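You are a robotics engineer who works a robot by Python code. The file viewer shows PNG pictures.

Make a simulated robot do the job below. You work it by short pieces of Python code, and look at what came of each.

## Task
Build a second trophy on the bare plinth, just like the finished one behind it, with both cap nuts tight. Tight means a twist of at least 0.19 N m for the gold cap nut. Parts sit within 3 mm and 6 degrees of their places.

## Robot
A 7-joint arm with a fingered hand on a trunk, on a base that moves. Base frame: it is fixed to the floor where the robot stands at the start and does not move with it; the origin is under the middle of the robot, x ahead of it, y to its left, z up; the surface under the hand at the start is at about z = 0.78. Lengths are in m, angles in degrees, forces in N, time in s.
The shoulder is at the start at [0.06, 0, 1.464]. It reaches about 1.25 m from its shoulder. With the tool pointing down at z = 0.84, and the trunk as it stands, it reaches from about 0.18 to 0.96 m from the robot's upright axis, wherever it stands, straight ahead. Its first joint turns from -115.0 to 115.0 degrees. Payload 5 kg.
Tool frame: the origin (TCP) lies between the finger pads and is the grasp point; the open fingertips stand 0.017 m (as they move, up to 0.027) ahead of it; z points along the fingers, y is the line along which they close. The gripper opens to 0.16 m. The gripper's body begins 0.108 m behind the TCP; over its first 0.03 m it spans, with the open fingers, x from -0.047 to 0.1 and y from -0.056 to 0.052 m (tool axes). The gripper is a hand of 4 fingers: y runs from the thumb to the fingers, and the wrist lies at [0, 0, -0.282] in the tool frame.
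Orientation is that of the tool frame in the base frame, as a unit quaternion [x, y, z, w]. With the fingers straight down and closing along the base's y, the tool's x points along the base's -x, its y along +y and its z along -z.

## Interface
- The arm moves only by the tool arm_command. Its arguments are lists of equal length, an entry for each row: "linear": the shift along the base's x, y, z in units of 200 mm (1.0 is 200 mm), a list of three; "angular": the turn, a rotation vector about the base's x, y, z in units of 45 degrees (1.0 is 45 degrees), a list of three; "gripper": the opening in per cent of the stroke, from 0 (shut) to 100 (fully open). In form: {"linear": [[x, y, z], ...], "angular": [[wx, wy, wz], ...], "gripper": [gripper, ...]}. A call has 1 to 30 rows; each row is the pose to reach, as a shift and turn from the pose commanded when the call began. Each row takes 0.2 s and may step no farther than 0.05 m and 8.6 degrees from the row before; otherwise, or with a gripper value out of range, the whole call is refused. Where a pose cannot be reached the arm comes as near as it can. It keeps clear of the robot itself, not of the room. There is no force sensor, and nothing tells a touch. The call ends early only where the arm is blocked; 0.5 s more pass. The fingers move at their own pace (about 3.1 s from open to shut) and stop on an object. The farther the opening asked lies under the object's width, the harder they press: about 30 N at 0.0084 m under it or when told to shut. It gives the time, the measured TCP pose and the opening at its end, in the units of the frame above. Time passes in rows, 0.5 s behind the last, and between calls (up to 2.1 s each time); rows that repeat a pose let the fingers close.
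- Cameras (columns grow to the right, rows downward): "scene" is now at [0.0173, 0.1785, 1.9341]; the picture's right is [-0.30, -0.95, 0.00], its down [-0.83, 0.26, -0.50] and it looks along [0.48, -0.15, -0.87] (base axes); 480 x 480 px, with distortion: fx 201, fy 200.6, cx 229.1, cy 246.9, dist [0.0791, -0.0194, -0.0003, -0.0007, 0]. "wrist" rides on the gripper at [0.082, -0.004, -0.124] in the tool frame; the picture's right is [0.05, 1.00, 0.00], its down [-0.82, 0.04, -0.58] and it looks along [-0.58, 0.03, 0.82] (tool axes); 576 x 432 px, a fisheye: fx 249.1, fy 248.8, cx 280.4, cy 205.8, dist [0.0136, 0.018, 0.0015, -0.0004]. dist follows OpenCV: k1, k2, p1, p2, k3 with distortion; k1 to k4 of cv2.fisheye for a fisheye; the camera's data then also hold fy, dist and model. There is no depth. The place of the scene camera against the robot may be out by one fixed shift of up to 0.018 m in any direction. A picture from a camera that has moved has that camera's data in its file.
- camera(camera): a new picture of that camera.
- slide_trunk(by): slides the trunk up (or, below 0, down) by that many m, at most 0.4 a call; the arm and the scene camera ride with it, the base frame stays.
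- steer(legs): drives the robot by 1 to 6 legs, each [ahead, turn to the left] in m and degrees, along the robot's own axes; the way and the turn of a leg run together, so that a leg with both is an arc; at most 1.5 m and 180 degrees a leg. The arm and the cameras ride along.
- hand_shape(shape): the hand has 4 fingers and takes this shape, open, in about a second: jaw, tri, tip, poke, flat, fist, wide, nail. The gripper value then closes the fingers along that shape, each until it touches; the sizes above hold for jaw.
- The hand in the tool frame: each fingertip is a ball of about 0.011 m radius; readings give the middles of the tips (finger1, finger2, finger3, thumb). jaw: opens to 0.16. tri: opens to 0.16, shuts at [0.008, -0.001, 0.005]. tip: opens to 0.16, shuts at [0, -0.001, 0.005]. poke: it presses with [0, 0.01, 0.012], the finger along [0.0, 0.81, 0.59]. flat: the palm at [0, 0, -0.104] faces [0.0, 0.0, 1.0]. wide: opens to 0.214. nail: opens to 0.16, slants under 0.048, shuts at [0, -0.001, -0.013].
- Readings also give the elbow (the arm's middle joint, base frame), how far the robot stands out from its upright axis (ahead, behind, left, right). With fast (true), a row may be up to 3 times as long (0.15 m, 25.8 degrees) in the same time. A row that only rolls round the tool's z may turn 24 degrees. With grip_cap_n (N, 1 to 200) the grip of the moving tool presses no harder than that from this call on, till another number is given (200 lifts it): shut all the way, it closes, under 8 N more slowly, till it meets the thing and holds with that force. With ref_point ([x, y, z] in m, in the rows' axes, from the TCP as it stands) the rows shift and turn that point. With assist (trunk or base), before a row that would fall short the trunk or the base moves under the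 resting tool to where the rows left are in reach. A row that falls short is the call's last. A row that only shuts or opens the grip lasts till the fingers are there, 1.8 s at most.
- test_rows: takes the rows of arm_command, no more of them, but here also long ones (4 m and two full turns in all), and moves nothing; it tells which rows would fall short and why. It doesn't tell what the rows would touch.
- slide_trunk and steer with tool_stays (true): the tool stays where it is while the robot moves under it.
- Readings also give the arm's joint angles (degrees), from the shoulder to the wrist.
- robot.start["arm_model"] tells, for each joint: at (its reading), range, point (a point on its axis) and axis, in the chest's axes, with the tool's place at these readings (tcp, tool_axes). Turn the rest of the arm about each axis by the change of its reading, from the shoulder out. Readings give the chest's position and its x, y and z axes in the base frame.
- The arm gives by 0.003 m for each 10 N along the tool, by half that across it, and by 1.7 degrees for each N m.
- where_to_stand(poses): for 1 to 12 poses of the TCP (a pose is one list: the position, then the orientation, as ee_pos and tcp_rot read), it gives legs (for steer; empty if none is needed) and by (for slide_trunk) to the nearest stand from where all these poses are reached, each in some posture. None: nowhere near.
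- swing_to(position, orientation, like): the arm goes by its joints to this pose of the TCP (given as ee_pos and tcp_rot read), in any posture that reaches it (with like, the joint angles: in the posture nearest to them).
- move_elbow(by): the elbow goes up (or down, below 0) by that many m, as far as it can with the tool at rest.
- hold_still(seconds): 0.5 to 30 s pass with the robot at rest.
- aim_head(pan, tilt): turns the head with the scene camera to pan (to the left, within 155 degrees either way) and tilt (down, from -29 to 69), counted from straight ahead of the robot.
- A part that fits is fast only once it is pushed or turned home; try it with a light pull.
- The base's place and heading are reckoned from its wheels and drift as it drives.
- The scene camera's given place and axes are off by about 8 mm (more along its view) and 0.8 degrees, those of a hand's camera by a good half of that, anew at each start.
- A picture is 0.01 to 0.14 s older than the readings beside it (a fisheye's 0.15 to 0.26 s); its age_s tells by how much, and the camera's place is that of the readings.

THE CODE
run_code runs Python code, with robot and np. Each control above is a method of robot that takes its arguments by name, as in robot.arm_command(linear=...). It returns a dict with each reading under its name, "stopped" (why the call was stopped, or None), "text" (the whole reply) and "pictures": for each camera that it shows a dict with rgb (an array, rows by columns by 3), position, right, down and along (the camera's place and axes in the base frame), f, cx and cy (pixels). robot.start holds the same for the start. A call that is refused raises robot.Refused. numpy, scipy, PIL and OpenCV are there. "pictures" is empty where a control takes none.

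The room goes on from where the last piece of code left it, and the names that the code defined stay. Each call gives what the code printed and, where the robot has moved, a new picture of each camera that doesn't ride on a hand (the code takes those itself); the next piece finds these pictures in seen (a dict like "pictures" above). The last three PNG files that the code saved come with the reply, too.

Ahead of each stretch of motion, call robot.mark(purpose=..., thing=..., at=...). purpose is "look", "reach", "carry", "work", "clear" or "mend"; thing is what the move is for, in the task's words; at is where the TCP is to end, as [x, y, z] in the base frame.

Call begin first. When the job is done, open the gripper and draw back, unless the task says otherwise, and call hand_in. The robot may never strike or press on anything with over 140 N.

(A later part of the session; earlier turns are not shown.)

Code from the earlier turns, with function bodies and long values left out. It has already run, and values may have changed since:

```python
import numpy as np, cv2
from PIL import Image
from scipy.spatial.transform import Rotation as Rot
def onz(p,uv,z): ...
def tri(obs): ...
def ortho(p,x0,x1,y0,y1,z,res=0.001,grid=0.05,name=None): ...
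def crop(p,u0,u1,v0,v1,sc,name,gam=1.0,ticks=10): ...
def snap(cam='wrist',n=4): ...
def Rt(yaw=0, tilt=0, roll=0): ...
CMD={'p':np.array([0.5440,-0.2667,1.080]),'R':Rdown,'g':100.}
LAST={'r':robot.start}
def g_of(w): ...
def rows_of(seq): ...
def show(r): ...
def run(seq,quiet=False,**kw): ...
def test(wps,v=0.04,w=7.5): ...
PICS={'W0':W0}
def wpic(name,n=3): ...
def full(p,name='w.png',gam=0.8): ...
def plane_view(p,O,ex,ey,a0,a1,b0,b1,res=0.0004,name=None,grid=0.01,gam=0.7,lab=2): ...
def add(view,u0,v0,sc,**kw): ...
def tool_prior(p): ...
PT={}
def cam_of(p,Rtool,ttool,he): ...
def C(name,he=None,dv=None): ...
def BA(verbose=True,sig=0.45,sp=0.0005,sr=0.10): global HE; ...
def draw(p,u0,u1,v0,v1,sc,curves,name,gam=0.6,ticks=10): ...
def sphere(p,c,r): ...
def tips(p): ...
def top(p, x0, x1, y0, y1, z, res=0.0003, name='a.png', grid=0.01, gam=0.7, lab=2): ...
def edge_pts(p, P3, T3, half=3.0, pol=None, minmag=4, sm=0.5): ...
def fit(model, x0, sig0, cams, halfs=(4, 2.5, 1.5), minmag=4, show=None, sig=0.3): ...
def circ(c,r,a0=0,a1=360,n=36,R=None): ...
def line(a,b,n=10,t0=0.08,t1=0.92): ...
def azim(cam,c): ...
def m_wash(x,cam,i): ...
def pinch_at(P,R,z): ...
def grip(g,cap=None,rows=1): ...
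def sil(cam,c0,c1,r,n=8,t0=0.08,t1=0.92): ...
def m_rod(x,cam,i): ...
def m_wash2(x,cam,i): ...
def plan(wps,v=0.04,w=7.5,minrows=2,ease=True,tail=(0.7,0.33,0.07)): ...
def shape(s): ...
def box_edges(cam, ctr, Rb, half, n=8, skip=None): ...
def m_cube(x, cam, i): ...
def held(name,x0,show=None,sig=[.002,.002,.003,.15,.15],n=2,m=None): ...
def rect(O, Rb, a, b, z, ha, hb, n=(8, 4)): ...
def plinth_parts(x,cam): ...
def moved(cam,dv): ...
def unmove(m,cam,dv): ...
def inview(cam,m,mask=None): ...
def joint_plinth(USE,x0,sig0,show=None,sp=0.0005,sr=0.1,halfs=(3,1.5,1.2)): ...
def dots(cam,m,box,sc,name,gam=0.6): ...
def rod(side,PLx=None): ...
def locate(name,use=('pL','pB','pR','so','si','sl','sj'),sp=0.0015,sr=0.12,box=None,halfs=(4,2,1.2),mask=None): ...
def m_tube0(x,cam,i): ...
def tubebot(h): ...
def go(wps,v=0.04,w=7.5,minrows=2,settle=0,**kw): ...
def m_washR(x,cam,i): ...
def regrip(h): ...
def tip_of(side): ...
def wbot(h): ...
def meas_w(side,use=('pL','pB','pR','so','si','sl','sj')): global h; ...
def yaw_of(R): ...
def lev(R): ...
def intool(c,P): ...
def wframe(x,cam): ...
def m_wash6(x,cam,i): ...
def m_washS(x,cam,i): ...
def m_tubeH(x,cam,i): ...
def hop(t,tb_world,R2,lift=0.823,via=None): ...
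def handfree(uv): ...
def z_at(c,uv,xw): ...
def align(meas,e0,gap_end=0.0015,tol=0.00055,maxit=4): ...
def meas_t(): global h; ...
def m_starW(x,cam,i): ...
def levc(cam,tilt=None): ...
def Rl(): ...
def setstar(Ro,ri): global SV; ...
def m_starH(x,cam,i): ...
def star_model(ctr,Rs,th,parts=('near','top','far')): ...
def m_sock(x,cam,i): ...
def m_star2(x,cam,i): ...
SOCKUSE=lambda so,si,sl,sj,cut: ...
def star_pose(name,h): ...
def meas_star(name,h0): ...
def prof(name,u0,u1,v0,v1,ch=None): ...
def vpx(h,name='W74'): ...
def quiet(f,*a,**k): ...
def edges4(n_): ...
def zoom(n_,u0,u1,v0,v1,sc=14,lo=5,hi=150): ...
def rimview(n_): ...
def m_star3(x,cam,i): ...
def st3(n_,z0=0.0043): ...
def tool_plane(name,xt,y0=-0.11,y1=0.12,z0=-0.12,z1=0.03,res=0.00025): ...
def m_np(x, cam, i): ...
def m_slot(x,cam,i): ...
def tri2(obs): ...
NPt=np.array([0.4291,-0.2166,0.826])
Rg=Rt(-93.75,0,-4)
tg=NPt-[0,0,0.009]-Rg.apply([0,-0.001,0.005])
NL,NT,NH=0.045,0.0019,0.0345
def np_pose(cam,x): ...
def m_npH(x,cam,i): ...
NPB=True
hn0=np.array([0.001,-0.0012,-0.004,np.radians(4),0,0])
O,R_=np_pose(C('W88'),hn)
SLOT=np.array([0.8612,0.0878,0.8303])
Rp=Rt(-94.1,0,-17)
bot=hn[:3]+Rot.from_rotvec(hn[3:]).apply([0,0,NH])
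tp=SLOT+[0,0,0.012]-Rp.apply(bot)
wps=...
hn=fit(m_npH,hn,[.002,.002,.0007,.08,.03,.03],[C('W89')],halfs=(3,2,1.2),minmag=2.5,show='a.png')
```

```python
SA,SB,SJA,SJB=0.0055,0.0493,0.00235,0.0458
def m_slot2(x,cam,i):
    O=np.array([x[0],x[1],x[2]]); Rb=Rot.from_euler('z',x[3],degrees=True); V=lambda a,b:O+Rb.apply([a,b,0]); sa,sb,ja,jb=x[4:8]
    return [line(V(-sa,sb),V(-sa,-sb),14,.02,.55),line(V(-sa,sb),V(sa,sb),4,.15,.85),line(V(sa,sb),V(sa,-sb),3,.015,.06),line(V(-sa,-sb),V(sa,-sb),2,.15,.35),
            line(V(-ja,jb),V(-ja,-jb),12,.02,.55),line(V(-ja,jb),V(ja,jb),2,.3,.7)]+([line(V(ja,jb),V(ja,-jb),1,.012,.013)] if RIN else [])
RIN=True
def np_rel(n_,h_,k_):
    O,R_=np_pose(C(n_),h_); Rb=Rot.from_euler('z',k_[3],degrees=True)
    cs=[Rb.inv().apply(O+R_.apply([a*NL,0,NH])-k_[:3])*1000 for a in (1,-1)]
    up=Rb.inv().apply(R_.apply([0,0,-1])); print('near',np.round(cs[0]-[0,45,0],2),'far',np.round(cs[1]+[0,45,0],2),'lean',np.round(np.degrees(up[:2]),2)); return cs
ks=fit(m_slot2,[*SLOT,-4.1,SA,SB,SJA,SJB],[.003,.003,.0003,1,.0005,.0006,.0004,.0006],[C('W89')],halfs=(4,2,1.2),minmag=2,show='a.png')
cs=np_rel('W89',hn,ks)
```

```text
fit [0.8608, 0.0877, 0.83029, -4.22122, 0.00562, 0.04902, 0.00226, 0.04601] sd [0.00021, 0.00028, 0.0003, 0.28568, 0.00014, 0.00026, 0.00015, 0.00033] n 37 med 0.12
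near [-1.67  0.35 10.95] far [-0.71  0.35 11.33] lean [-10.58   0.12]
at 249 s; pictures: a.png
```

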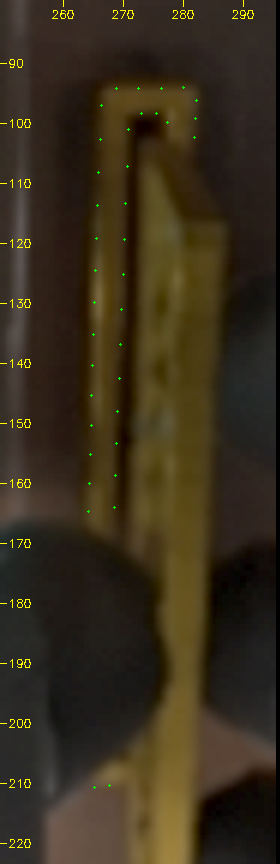

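```python
def np_meas(n_):
    global hn,ks
    wpic(n_,5)
    hn=fit(m_npH,hn,[.002,.002,.0005,.05,.03,.03],[C(n_)],halfs=(3,2,1.2),minmag=2.0,show='a.png')
    ks=fit(m_slot2,[0.8608,0.0877,0.8303,-4.2,0.00562,0.04902,0.00226,0.046],[.003,.003,.0003,.5,.0002,.0003,.0002,.0003],[C(n_)],halfs=(3,2,1.2),minmag=2,show='b.png')
    Image.fromarray(zoom(n_,255,300,85,250,6,3,110)).save('c.png')
    return np_rel(n_,hn,ks)
Rb=Rot.from_euler('z',-4.2,degrees=True)
go([(CMD['p']+Rb.apply([0.0010,-0.0003,-0.0085]),Rot.from_euler('z',-0.55,degrees=True)*CMD['R'])],v=0.004,w=1.5,settle=1)
RIN=False
cs=np_meas('W90')
```

```text
t 249.9 pos [0.8562, 0.0896, 0.8651] err mm [0.2 1.7 0.7] rot err [-0.07  0.16  0.21] open 0.0017 stopped None q [-11.9, 76.8, -6.6, 79.7, 14.6, 7.6, 1.6]
fit [0.00032, -0.00042, -0.00308, 0.09953, -0.00663, 0.00383] sd [0.00019, 7e-05, 0.0004, 0.00471, 0.0066, 0.00242] n 54 med 0.16
fit [0.86077, 0.08828, 0.83025, -4.43268, 0.00555, 0.04898, 0.0022, 0.0459] sd [0.00024, 0.00024, 0.00029, 0.32042, 0.00011, 0.0002, 0.00014, 0.00023] n 34 med 0.18
near [ 1.05 -0.24  2.72] far [ 0.51 -0.24  3.23] lean [-11.08   0.39]
at 250 s; pictures: scene, a.png, b.png, c.png
```

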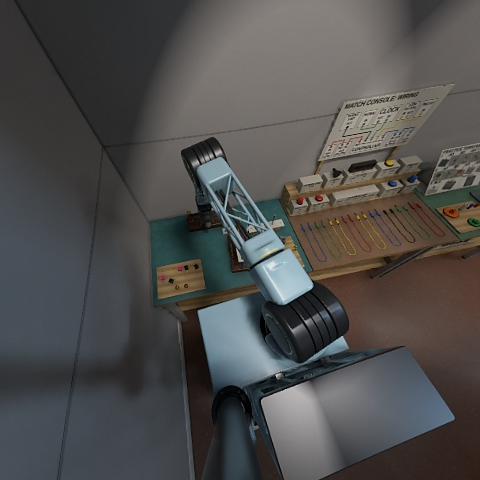

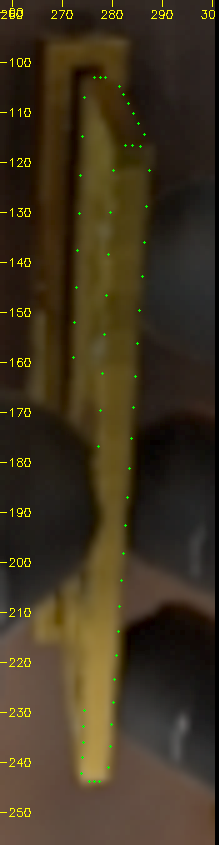

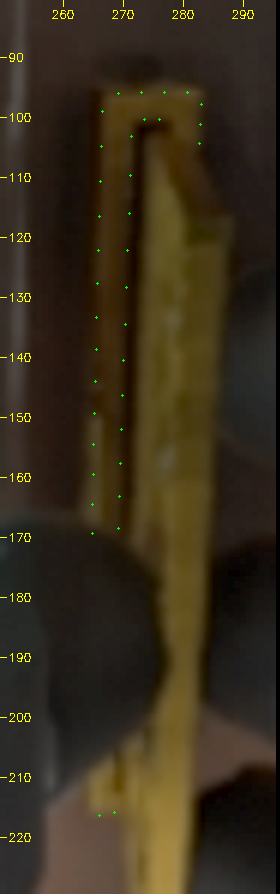

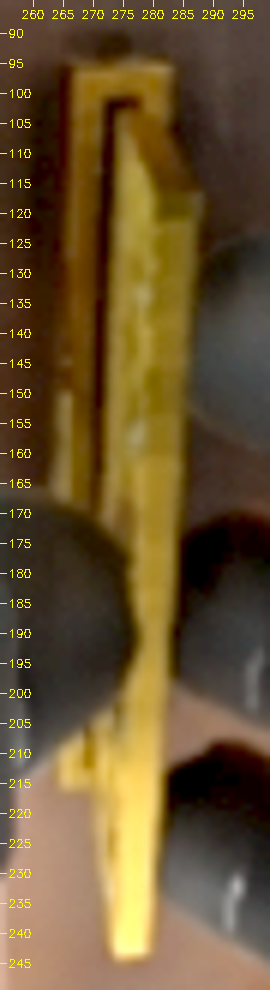

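```python
p0=CMD['p'].copy()
go([(p0+Rb.apply([-0.0006,0.0003,-0.002]),Rot.from_euler('z',0.2,degrees=True)*CMD['R']),(p0+Rb.apply([-0.0002,0.0003,-0.0062]),None)],v=0.002,w=1.5,settle=1)
cs=np_meas('W91')
```

```text
t 251.4 pos [0.8564, 0.0866, 0.859] err mm [ 0.5 -1.6  0.8] rot err [-0.07  0.16  0.01] open 0.0018 stopped None q [-12.0, 77.4, -6.6, 79.2, 14.6, 7.5, 1.6]
fit [0.00068, -0.00036, -0.00323, 0.07639, -0.00872, -5e-05] sd [0.00018, 7e-05, 0.00049, 0.00462, 0.00676, 0.0023] n 56 med 0.14
fit [0.86135, 0.08687, 0.83029, -4.09241, 0.00566, 0.04895, 0.00204, 0.04604] sd [0.00022, 0.00022, 0.00029, 0.33521, 0.00015, 0.00019, 0.00016, 0.00022] n 36 med 0.23
near [ 1.12  0.45 -2.53] far [ 0.41  0.45 -1.74] lean [-12.42   0.59]
at 251 s; pictures: scene, a.png, b.png, c.png
```

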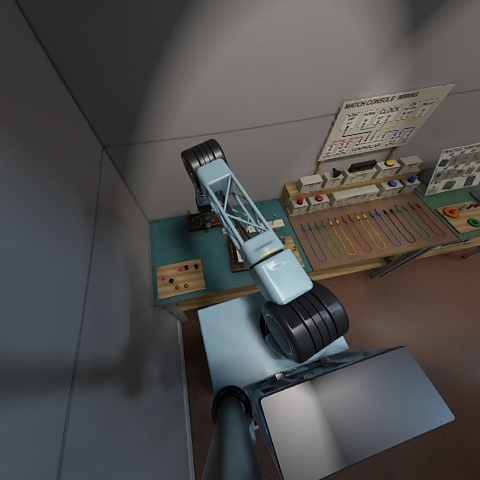

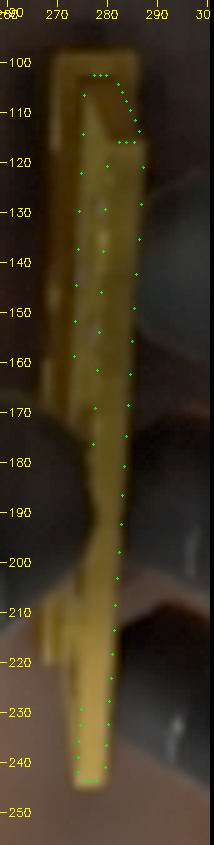

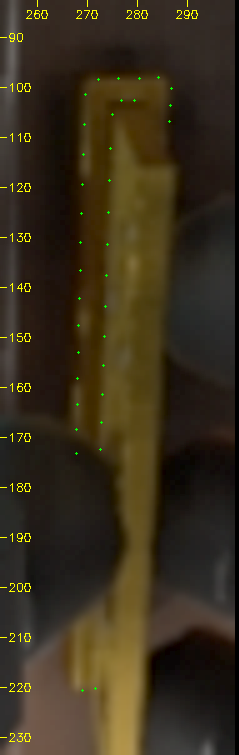

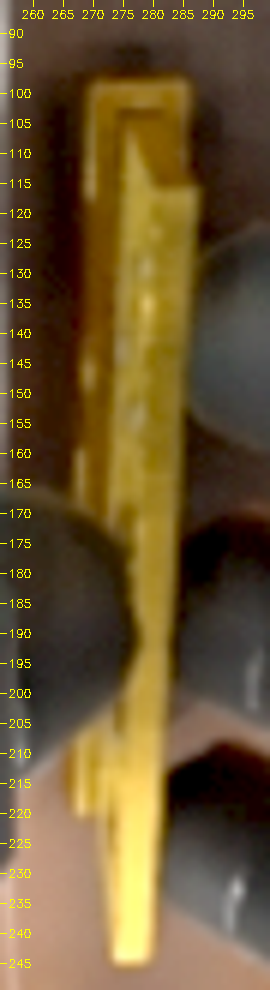

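```python
p0=CMD['p'].copy()
robot.mark(purpose='work',thing='name plate',at=[0.860,0.088,0.852])
dRr=Rot.from_rotvec(CMD['R'].apply([1,0,0])*np.radians(1.5))
go([(p0+Rb.apply([0.0018,0.0003,-0.002]),None),(p0+Rb.apply([0.0038,0.0003,-0.0065]),dRr*CMD['R'])],v=0.002,w=1.0,settle=1)
hn[3]+=0.08
cs=np_meas('W92')
```

```text
t 253.1 pos [0.8603, 0.0867, 0.8532] err mm [ 0.6 -1.5  1.5] rot err [0.26 0.04 0.15] open 0.0018 stopped None q [-11.4, 78.4, -6.3, 77.0, 14.4, 10.0, 1.4]
fit [6e-05, 0.00021, -0.0031, 0.14163, -0.02118, -0.00067] sd [0.00031, 8e-05, 0.00041, 0.00466, 0.0115, 0.00269] n 53 med 0.21
fit [0.86114, 0.08736, 0.83031, -4.11505, 0.00563, 0.04902, 0.00215, 0.04604] sd [0.0002, 0.00022, 0.00029, 0.293, 0.00011, 0.00018, 0.00014, 0.00023] n 34 med 0.14
near [ 2.47 -0.93 -9.58] far [ 1.78 -0.92 -8.08] lean [-7.24  1.01]
at 253 s; pictures: scene, a.png, b.png, c.png
```

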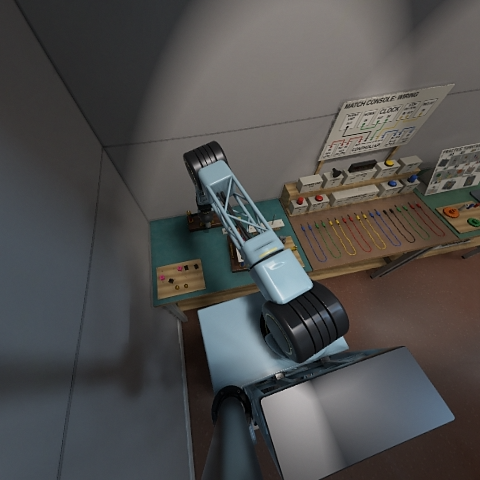

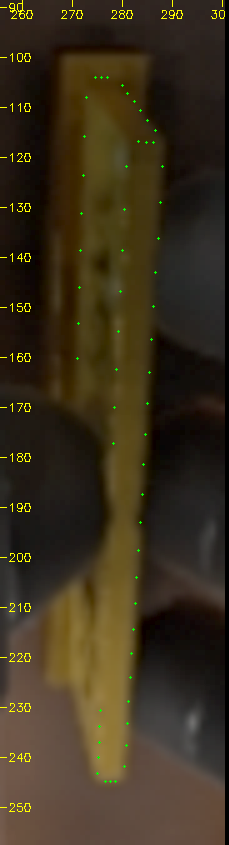

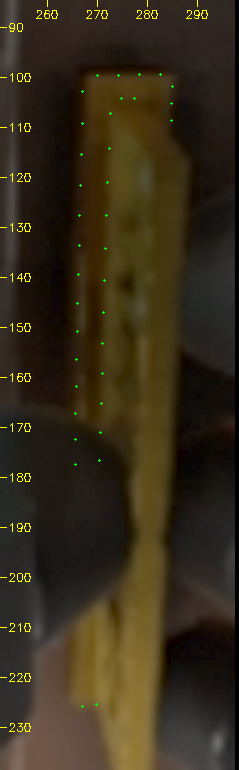

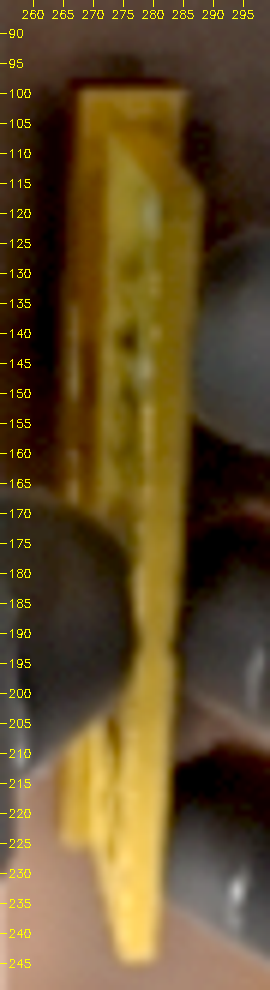

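```python
p0=CMD['p'].copy()
go([(p0+Rb.apply([0.0003,0.0005,-0.003]),None)],v=0.002,settle=1)
wpic('W93',3); NPB=False
h_=fit(m_npH,hn,[.002,.002,.001,.05,.03,.03],[C('W93')],halfs=(3,2,1.2),minmag=2.0); print(np_pose(C('W93'),h_)[0])
robot.mark(purpose='clear',thing='name plate',at=[0.85,0.08,0.96])
grip(6,10)
p0=CMD['p'].copy()
go([(p0+[-0.0005,0,0.012],None),(p0+[-0.004,0,0.03],None),([0.852,0.085,0.95],Rt(-94,0,-6),20)],v=[0.008,0.015,0.03],settle=1)
wpic('W94',4)
full(PICS['W94'])
KEEP={}
xn=fit(m_np,[0.861,0.0875,0.855,-4.2,0.045,0.0019],[.003,.003,.004,2,.0001,.0002],[C('W94')],halfs=(4,2,1.2),minmag=2.5,show='a.png')
```

```text
t 254.0 pos [0.8592, 0.089, 0.8529] err mm [-0.8  0.3  4.2] rot err [ 0.24 -0.13  0.23] open 0.0023 stopped None q [-11.5, 78.5, -6.4, 76.9, 14.4, 10.0, 1.5]
fit [9e-05, 0.00059, -0.00318, 0.17445, -0.02801, -0.00133] sd [0.00022, 8e-05, 0.00054, 0.01481, 0.00726, 0.00306] n 44 med 0.22
[0.8588 0.0878 0.8562]
t 255.4 pos [0.8593, 0.0884, 0.8489] err mm [-0.7 -0.3  0.2] rot err [0.09 0.04 0.21] open 0.0091 stopped None q [-11.5, 78.9, -6.4, 76.6, 14.5, 10.0, 1.5]
[[0.0301, 0.0134, 0.0058], [-0.0001, 0.0145, 0.0053], [-0.0302, 0.0163, 0.0061], [0.0002, -0.0167, 0.0042]]
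t 257.3 pos [0.8524, 0.0851, 0.9499] err mm [ 0.4  0.1 -0.1] rot err [-0.22 -0.4   0.17] open 0.0299 stopped None q [-12.0, 70.2, -8.6, 77.8, 14.7, 26.9, 0.4]
fit [0.86087, 0.08677, 0.85579, -4.10998, 0.045, 0.00151] sd [0.00022, 0.00063, 0.00172, 0.31478, 0.0001, 0.0001] n 32 med 0.23
at 257 s; pictures: scene, w.png, a.png
```

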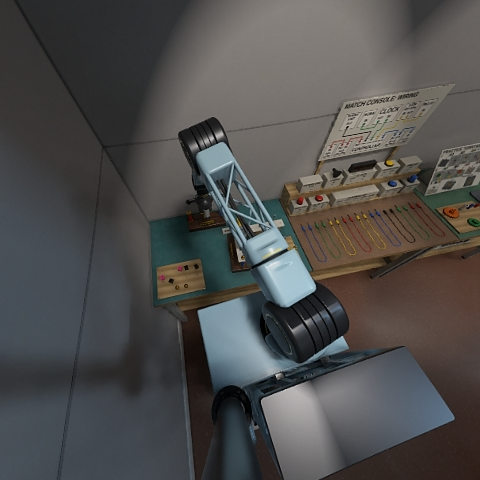

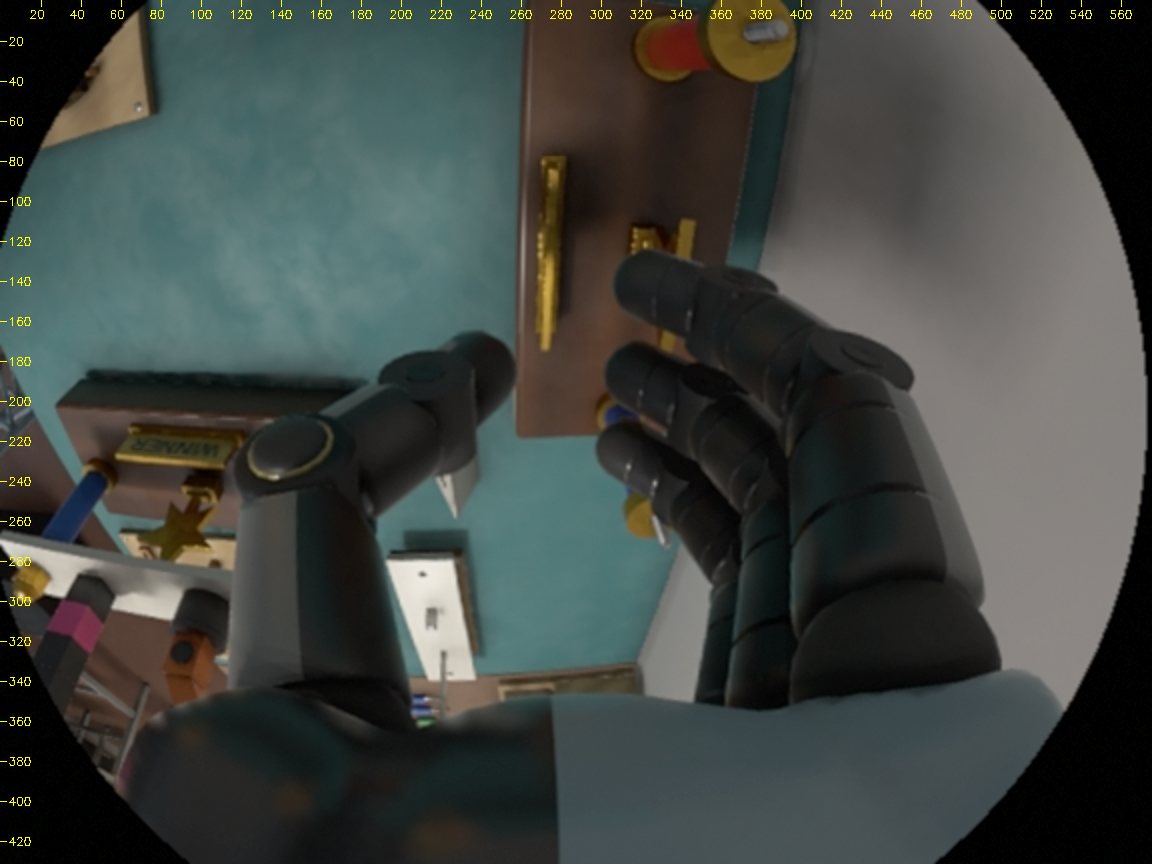

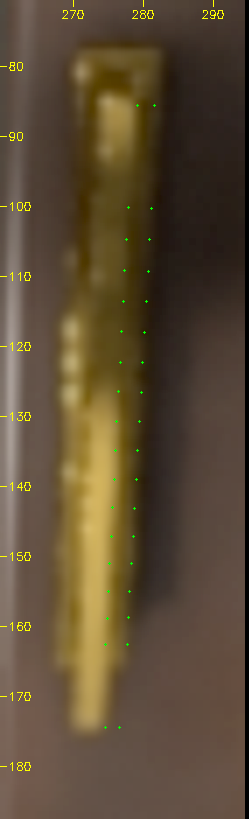

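```python
KEEP={}
xn=fit(m_np,[0.8582,0.0875,0.856,-4.2,0.045,0.0019],[.003,.003,.0005,2,.0001,.0002],[C('W94')],halfs=(2,1.5,1.2),minmag=2.5,show='a.png')
cW=locate('W94',use=('pL','pB','pR'),mask=lambda uv:(uv[:,0]<300)|(uv[:,1]<110)) if False else None
def m_slot3(x,cam,i):
    O=np.array([x[0],x[1],x[2]]); Rb=Rot.from_euler('z',x[3],degrees=True); V=lambda a,b:O+Rb.apply([a,b,0]); sa,sb=x[4:6]
    return [line(V(-sa,sb),V(-sa,-sb),14,.02,.95),line(V(-sa,sb),V(sa,sb),4,.15,.85),line(V(sa,sb),V(sa,-sb),14,.02,.95)]
k_=fit(m_slot3,[0.860,0.0877,0.8303,-4.2,0.0056,0.049],[.003,.003,.0003,.5,.0002,.0003],[C('W94')],halfs=(3,2,1.2),minmag=2,show='b.png')
Image.fromarray(crop(PICS['W94'],255,360,65,190,7,None,0.6)).save('c.png')
```

```text
fit [0.85756, 0.0872, 0.8561, -3.98451, 0.04502, 0.00191] sd [0.00014, 0.00053, 0.00049, 0.34686, 0.0001, 0.00011] n 32 med 0.18
fit [0.86024, 0.08701, 0.8303, -3.96984, 0.00556, 0.04899] sd [0.00017, 0.0004, 0.0003, 0.28624, 0.00014, 0.0003] n 24 med 0.20
at 257 s; pictures: a.png, b.png, c.png
```

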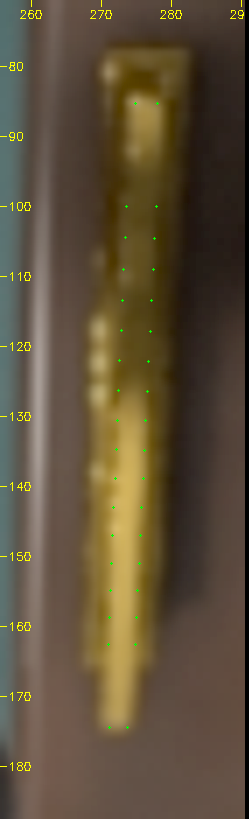

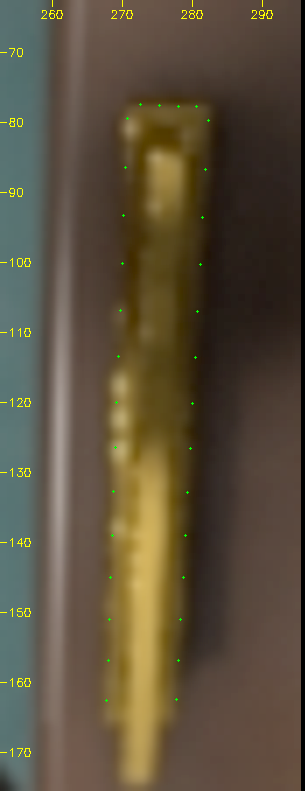

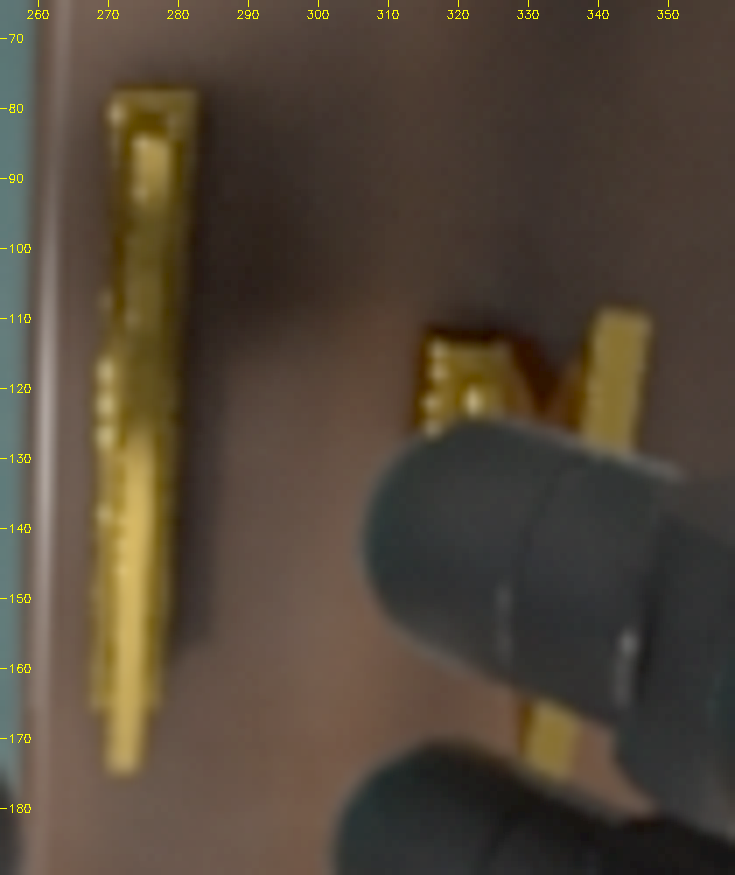

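```python
for uv in ((343.5,109),(332.5,175)): print(onz(C('W94'),uv,0.8833))
Rn_=Rt(-94.1,0,-12); Rb=Rot.from_euler('z',-4.1,degrees=True)
ball=np.array([0.8608,0.0875,0.853])+Rb.apply([-0.0149,0,0]); tn=ball-Rn_.apply([0,0.012,0.006]); print(tn)
robot.mark(purpose='mend',thing='name plate',at=tn.tolist())
go([(tn+Rb.apply([-0.008,0,0.04]),Rn_,1.5),(tn+Rb.apply([-0.007,0,0.004]),None),(tn+Rb.apply([-0.002,0,0]),None)],v=[0.025,0.015,0.004],settle=1)
wpic('W95',4); full(PICS['W95'])
Image.fromarray(crop(PICS['W95'],270,380,70,260,5,None,0.6)).save('c.png')
print(LAST['r']['fingertips'])
```

```text
[[0.9135 0.116  0.8833]]
[[0.909  0.0525 0.8833]]
[0.833  0.0895 0.8564]
t 259.4 pos [0.8306, 0.0887, 0.8567] err mm [-0.4 -0.9  0.3] rot err [-0.01 -0.26  0.19] open 0.0 stopped None q [-11.8, 76.8, -6.4, 80.2, 15.5, 11.7, 0.0]
[[0.03, 0.005, 0.0056], [0.0004, 0.0094, 0.0068], [-0.0299, 0.003, 0.0049], [0.0, -0.0089, 0.0033]]
at 259 s; pictures: scene, w.png, c.png
```

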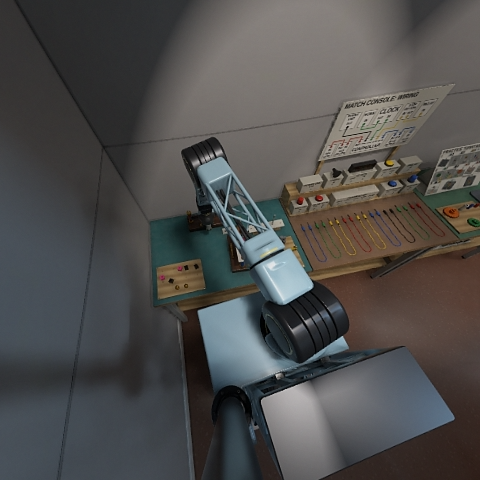

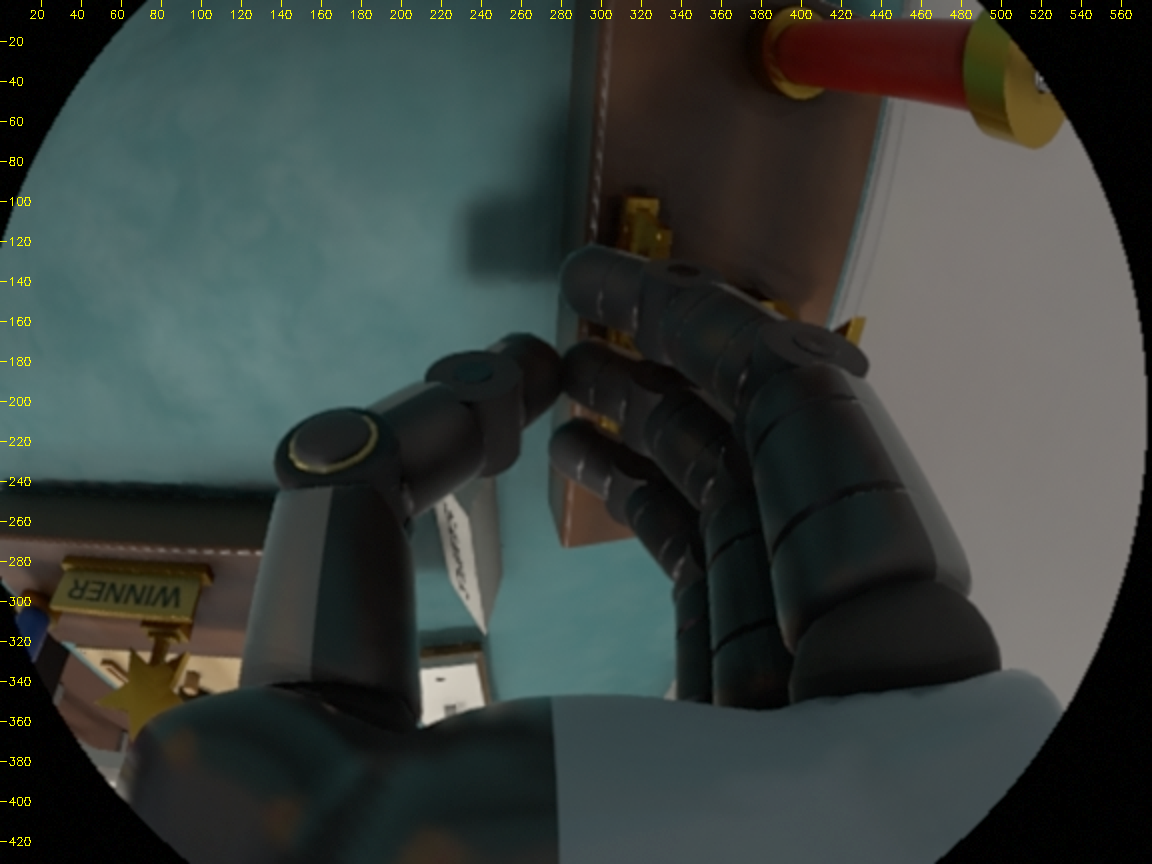

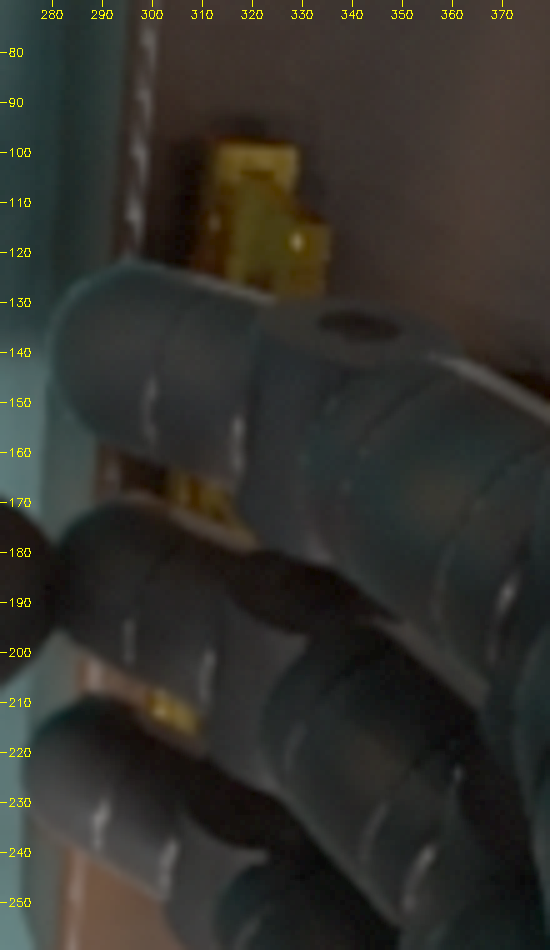

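```python
def m_lean(x,cam,i):
    Rb=Rot.from_euler('z',-4.1,degrees=True); O=np.array([x[0],x[1],0.8303]); V=lambda a,b,z=0:O+Rb.apply([a,b,z]); sa,sb=0.0056,0.049
    zt=0.0258; d=x[2]
    return [line(V(-sa,sb),V(-sa,sb-0.012),5,.15,.9),line(V(-sa,sb),V(sa,sb),5,.15,.85),line(V(sa,sb),V(sa,sb-0.006),4,.2,.9),line(V(d+0.0019,0.045,zt),V(d+0.0019,0.039,zt),6,.15,.9)]
xl=fit(m_lean,[0.8608,0.0875,-0.002],[.003,.003,.003],[C('W95')],halfs=(3,2,1.2),minmag=1.5,show='a.png')
go([(CMD['p']+Rb.apply([0.0048,0,-0.0003]),None)],v=0.002,settle=1)
wpic('W96',4)
xl2=fit(m_lean,[xl[0],xl[1],0.0],[.003,.003,.003],[C('W96')],halfs=(4,2,1.2),minmag=1.5,show='b.png')
Image.fromarray(np.hstack([zoom(n_,295,345,90,135,10,3,90) for n_ in ('W95','W96')])).save('c.png')
print(LAST['r']['fingertips'])
```

```text
fit [0.86084, 0.08725, -0.00254] sd [0.00015, 0.00015, 0.00022] n 18 med 0.10
t 260.5 pos [0.8357, 0.0893, 0.8574] err mm [-0.1  0.   1.3] rot err [-0.01 -0.26  0.19] open 0.0 stopped None q [-11.8, 77.2, -6.5, 79.2, 15.5, 12.3, 0.1]
fit [0.86249, 0.0875, 0.00107] sd [0.00016, 0.00015, 0.00021] n 20 med 0.11
[[0.0295, 0.004, 0.0041], [0.0004, 0.0094, 0.0068], [-0.0303, 0.0028, 0.0044], [0.0, -0.0089, 0.0033]]
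at 261 s; pictures: scene, a.png, b.png, c.png
```

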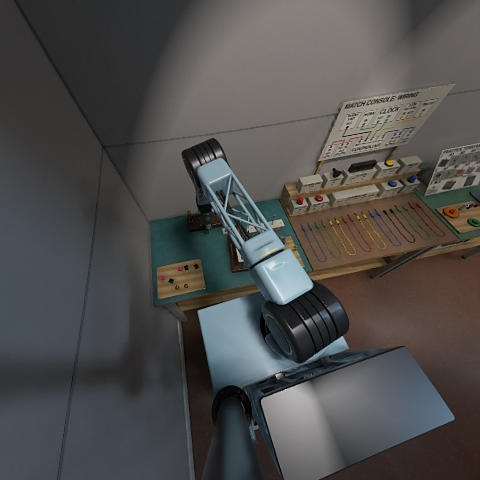

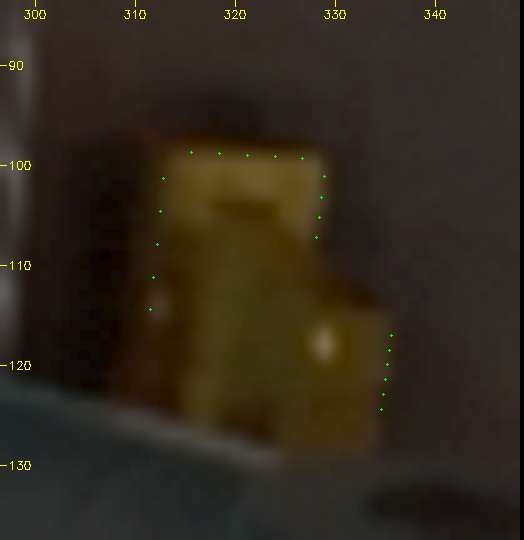

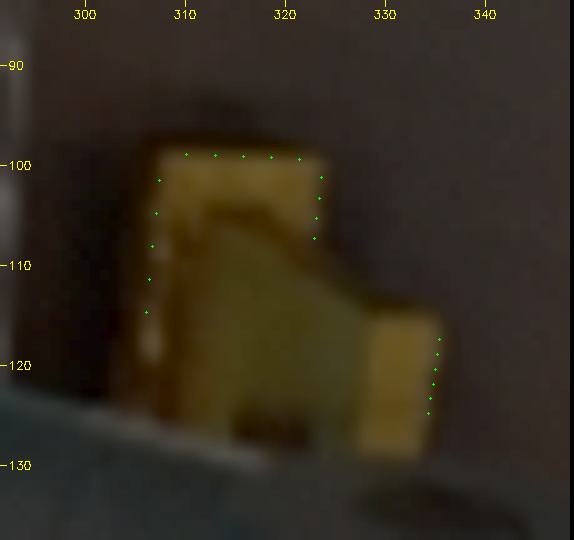

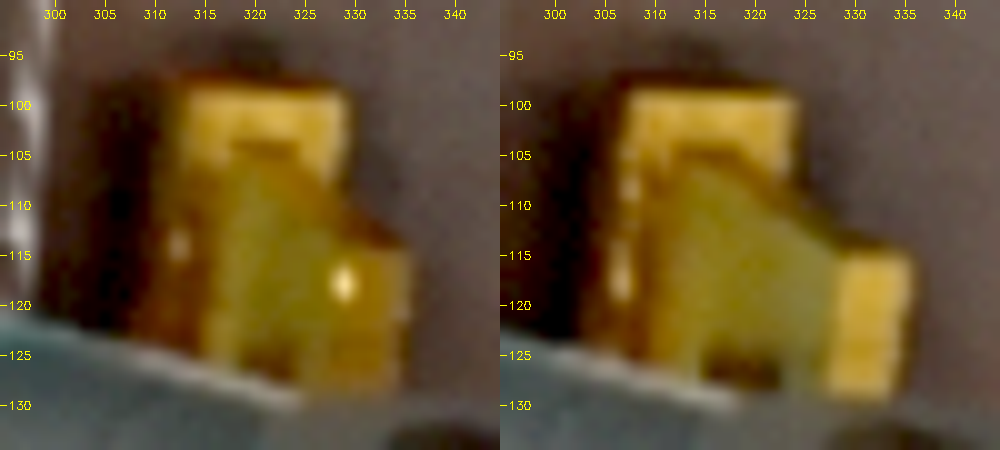

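```python
robot.mark(purpose='clear',thing='name plate',at=[0.83,0.08,0.95])
p0=CMD['p'].copy()
go([(p0+[-0.006,0,0.006],None),(p0+[-0.008,0,0.04],None),([0.84,0.08,0.96],Rt(-94,0,-4),25)],v=[0.008,0.025,0.035],settle=1)
wpic('W97',4)
KEEP={}
xn=fit(m_np,[0.861,0.0875,0.856,-4.1,0.045,0.0019],[.003,.003,.0005,2,.0001,.0002],[C('W97')],halfs=(3,1.5,1.2),minmag=2.5,show='a.png')
k_=fit(m_slot3,[0.8608,0.0877,0.8303,-4.1,0.0056,0.049],[.003,.003,.0003,.5,.0002,.0003],[C('W97')],halfs=(3,2,1.2),minmag=2)
Image.fromarray(np.hstack([crop(PICS['W97'],180,330,50,350,3,None,0.7),crop(PICS['W85'],440,576,90,290,4,None,0.7).repeat(1,0)[:900] if False else np.pad(crop(PICS['W85'],440,576,90,290,4,None,0.7),((0,100),(0,0),(0,0)))])).save('b.png')
full(PICS['W0'])
```

```text
t 262.6 pos [0.84, 0.0785, 0.9591] err mm [ 0.  -1.5 -0.9] rot err [ 0.13 -0.22  0.19] open 0.038 stopped None q [-11.1, 68.8, -7.9, 79.3, 13.9, 28.7, 0.3]
fit [0.86116, 0.08792, 0.85609, -4.15137, 0.04501, 0.00235] sd [0.00013, 0.00033, 0.00048, 0.30459, 0.0001, 0.0001] n 36 med 0.17
fit [0.86186, 0.08802, 0.83031, -3.88105, 0.00585, 0.049] sd [0.00015, 0.00048, 0.0003, 0.24069, 0.00011, 0.0003] n 31 med 0.18
at 263 s; pictures: scene, a.png, b.png, w.png
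```

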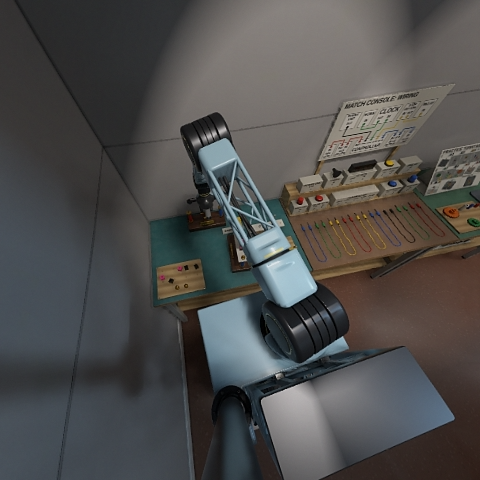

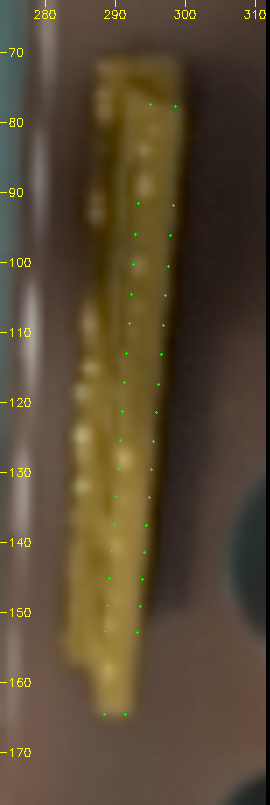

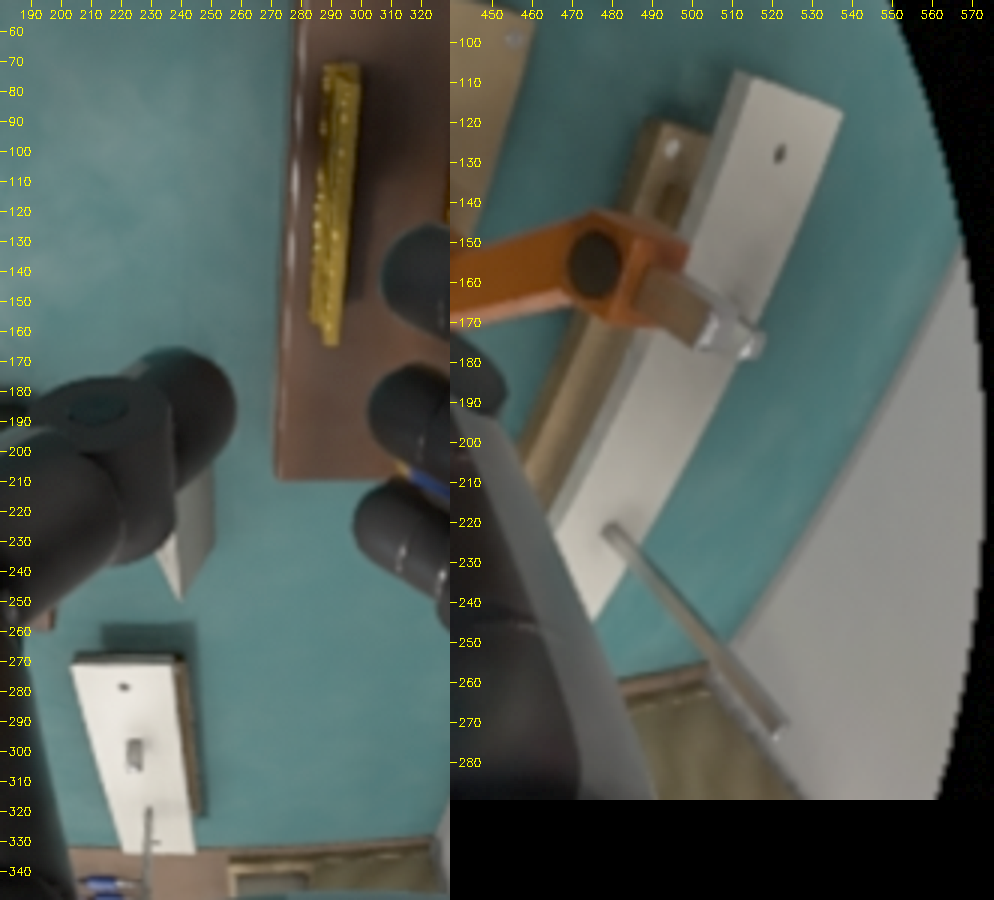

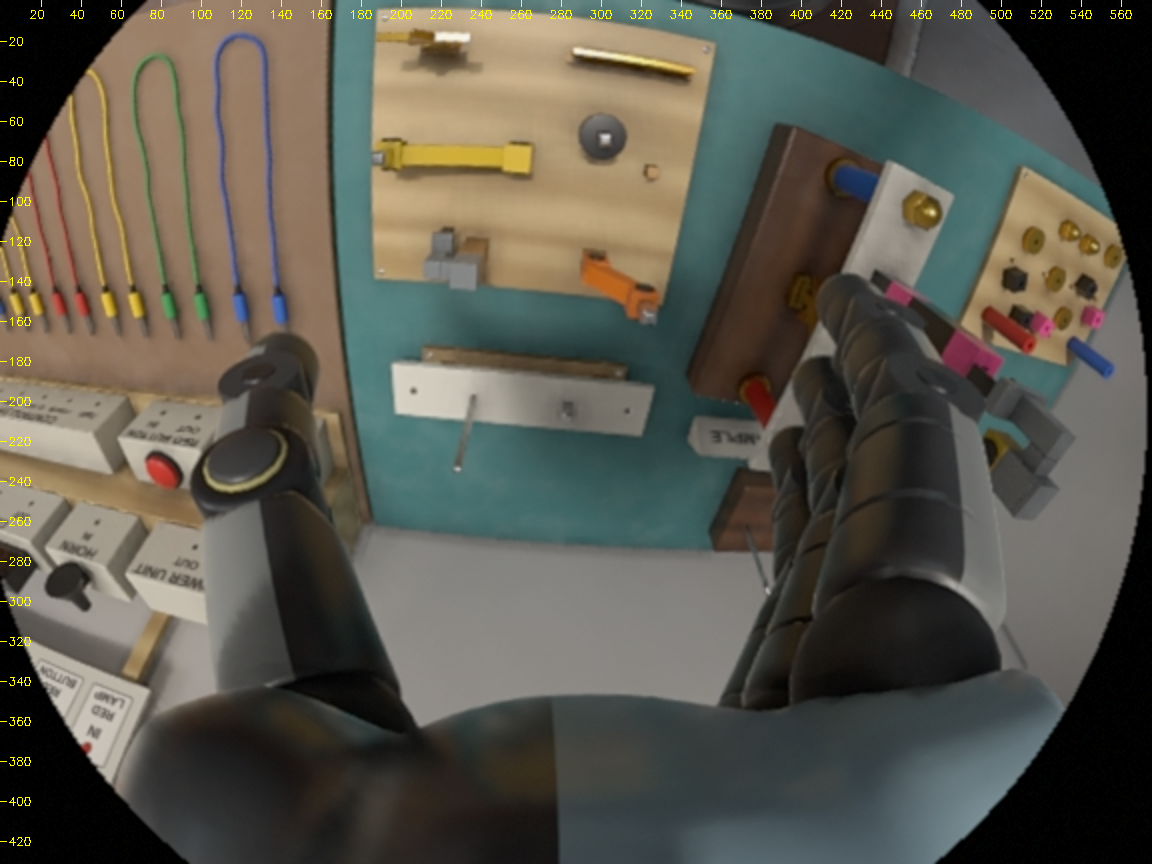

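```python
DKc=(PT['dk_hl']+PT['dk_hr'])/2; d_=PT['dk_hl']-PT['dk_hr']; DKy=-np.degrees(np.arctan2(d_[0],d_[1])); print(DKc,DKy)
Rb=Rot.from_euler('z',DKy,degrees=True); Rg=Rt(-90+DKy,0,-1.3)
tg=DKc+Rb.apply([0,0.008,0]); tg[2]=0.816
robot.mark(purpose='reach',thing='deck',at=tg.tolist())
go([([0.865,0.0,1.01],None,35),([0.83,-0.17,1.015],None,50),([0.75,-0.27,0.97],Rg,55),([tg[0],tg[1],0.885],Rg,55)],v=[0.045,0.045,0.045,0.035],settle=2)
wpic('W98',4); full(PICS['W98']); print(LAST['r']['fingertips'])
```

```text
[ 0.735  -0.2949  0.8146] -4.219038556675036
t 266.1 pos [0.735, -0.2883, 0.8859] err mm [-0.6 -1.4  0.9] rot err [-0.12 -0.16  0.08] open 0.0862 stopped None q [20.6, 73.6, -4.0, 81.2, 10.4, 24.3, -27.0]
[[0.0298, 0.0531, 0.0065], [0.0003, 0.0536, 0.0061], [-0.0305, 0.0542, 0.0061], [-0.0003, -0.0554, 0.0042]]
at 266 s; pictures: scene, w.png
```

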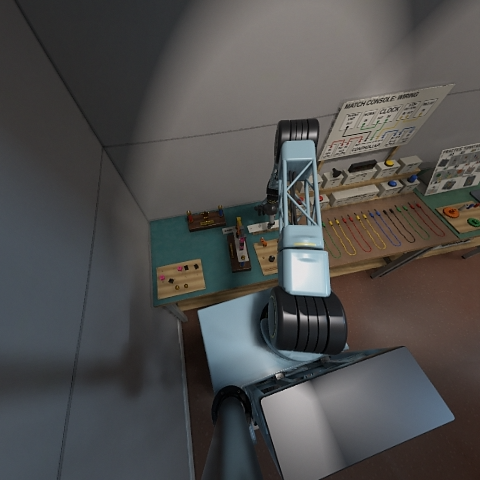

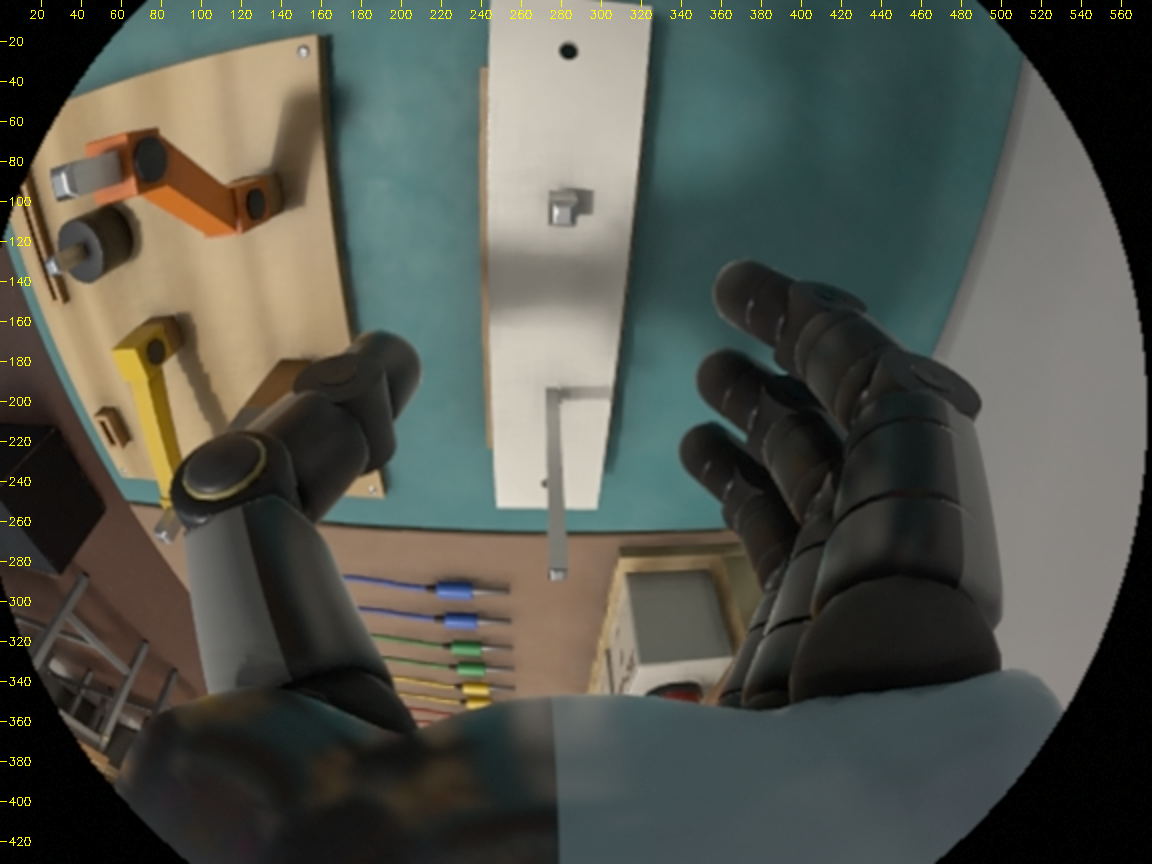

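```python
def m_deck(x,cam,i):
    # centre xyz, yaw, hw, hl, hole off, hole r, thickness
    O=np.array(x[:3]); Rb=Rot.from_euler('z',x[3],degrees=True); V=lambda a,b,z=0:O+Rb.apply([a,b,z]); hw,hl,ho,hr,th=x[4:9]; nm=DKV[i]
    if nm=='W98': return [line(V(-hw,hl),V(-hw,-hl),16,.03,.97),line(V(hw,hl),V(hw,-hl),16,.03,.97),line(V(-hw,-hl),V(hw,-hl),4,.05,.35),line(V(-hw,-hl),V(hw,-hl),4,.7,.95),line(V(-hw,hl),V(hw,hl),4,.8,.95),circ(V(0,ho),hr,n=16)]
    if nm=='W85': return [line(V(-hw,hl),V(-hw,-hl),4,.02,.15),line(V(-hw,hl,-th),V(-hw,-hl,-th),4,.01,.07),line(V(hw,hl),V(hw,-hl),8,.03,.28),line(V(hw,hl),V(hw,-hl),8,.45,.7),line(V(-hw,hl),V(hw,hl),6),line(V(-hw,hl),V(-hw,-hl),6,.38,.65),line(V(-hw,hl,-th),V(-hw,-hl,-th),6,.38,.6)]
    if nm=='W97': return [line(V(-hw,hl),V(-hw,-hl),8),line(V(hw,hl),V(hw,-hl),8),line(V(-hw,hl),V(hw,hl),6),line(V(-hw,hl,-th),V(hw,hl,-th),4,.05,.3),line(V(-hw,-hl),V(hw,-hl),4)]
DKV=['W98']
xd=fit(m_deck,[*DKc,DKy,0.030,0.126,0.105,0.0033,0.007],[.003,.003,.0002,1,.002,.003,.0002,.0005,.001],[C('W98')],halfs=(4,2,1.2),minmag=3,show='a.png')
DKV=['W98','W85','W97']
xd2=fit(m_deck,xd,[.003,.003,.003,1,.002,.003,.002,.0005,.003],[C(n_) for n_ in DKV],halfs=(3,2,1.2),minmag=2,show='b.png')
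Image.fromarray(np.hstack([crop(PICS['W98'],260,310,10,130,7,None,1.2),crop(PICS['W98'],255,305,180,300,7,None,1.2)])).save('c.png')
```

```text
fit [0.73516, -0.29429, 0.81462, -4.03825, 0.02945, 0.12564, 0.10506, 0.00321, 0.007] sd [0.0001, 0.00025, 0.0002, 0.0652, 9e-05, 0.00032, 0.0002, 0.00011, 0.001] n 57 med 0.15
fit [0.735, -0.29491, 0.81621, -4.04006, 0.02922, 0.12602, 0.10561, 0.00321, 0.00776] sd [9e-05, 0.00022, 0.00018, 0.05981, 9e-05, 0.00023, 0.00028, 0.00011, 0.00036] n 131 med 0.15
at 266 s; pictures: a.png, b.png, c.png
```

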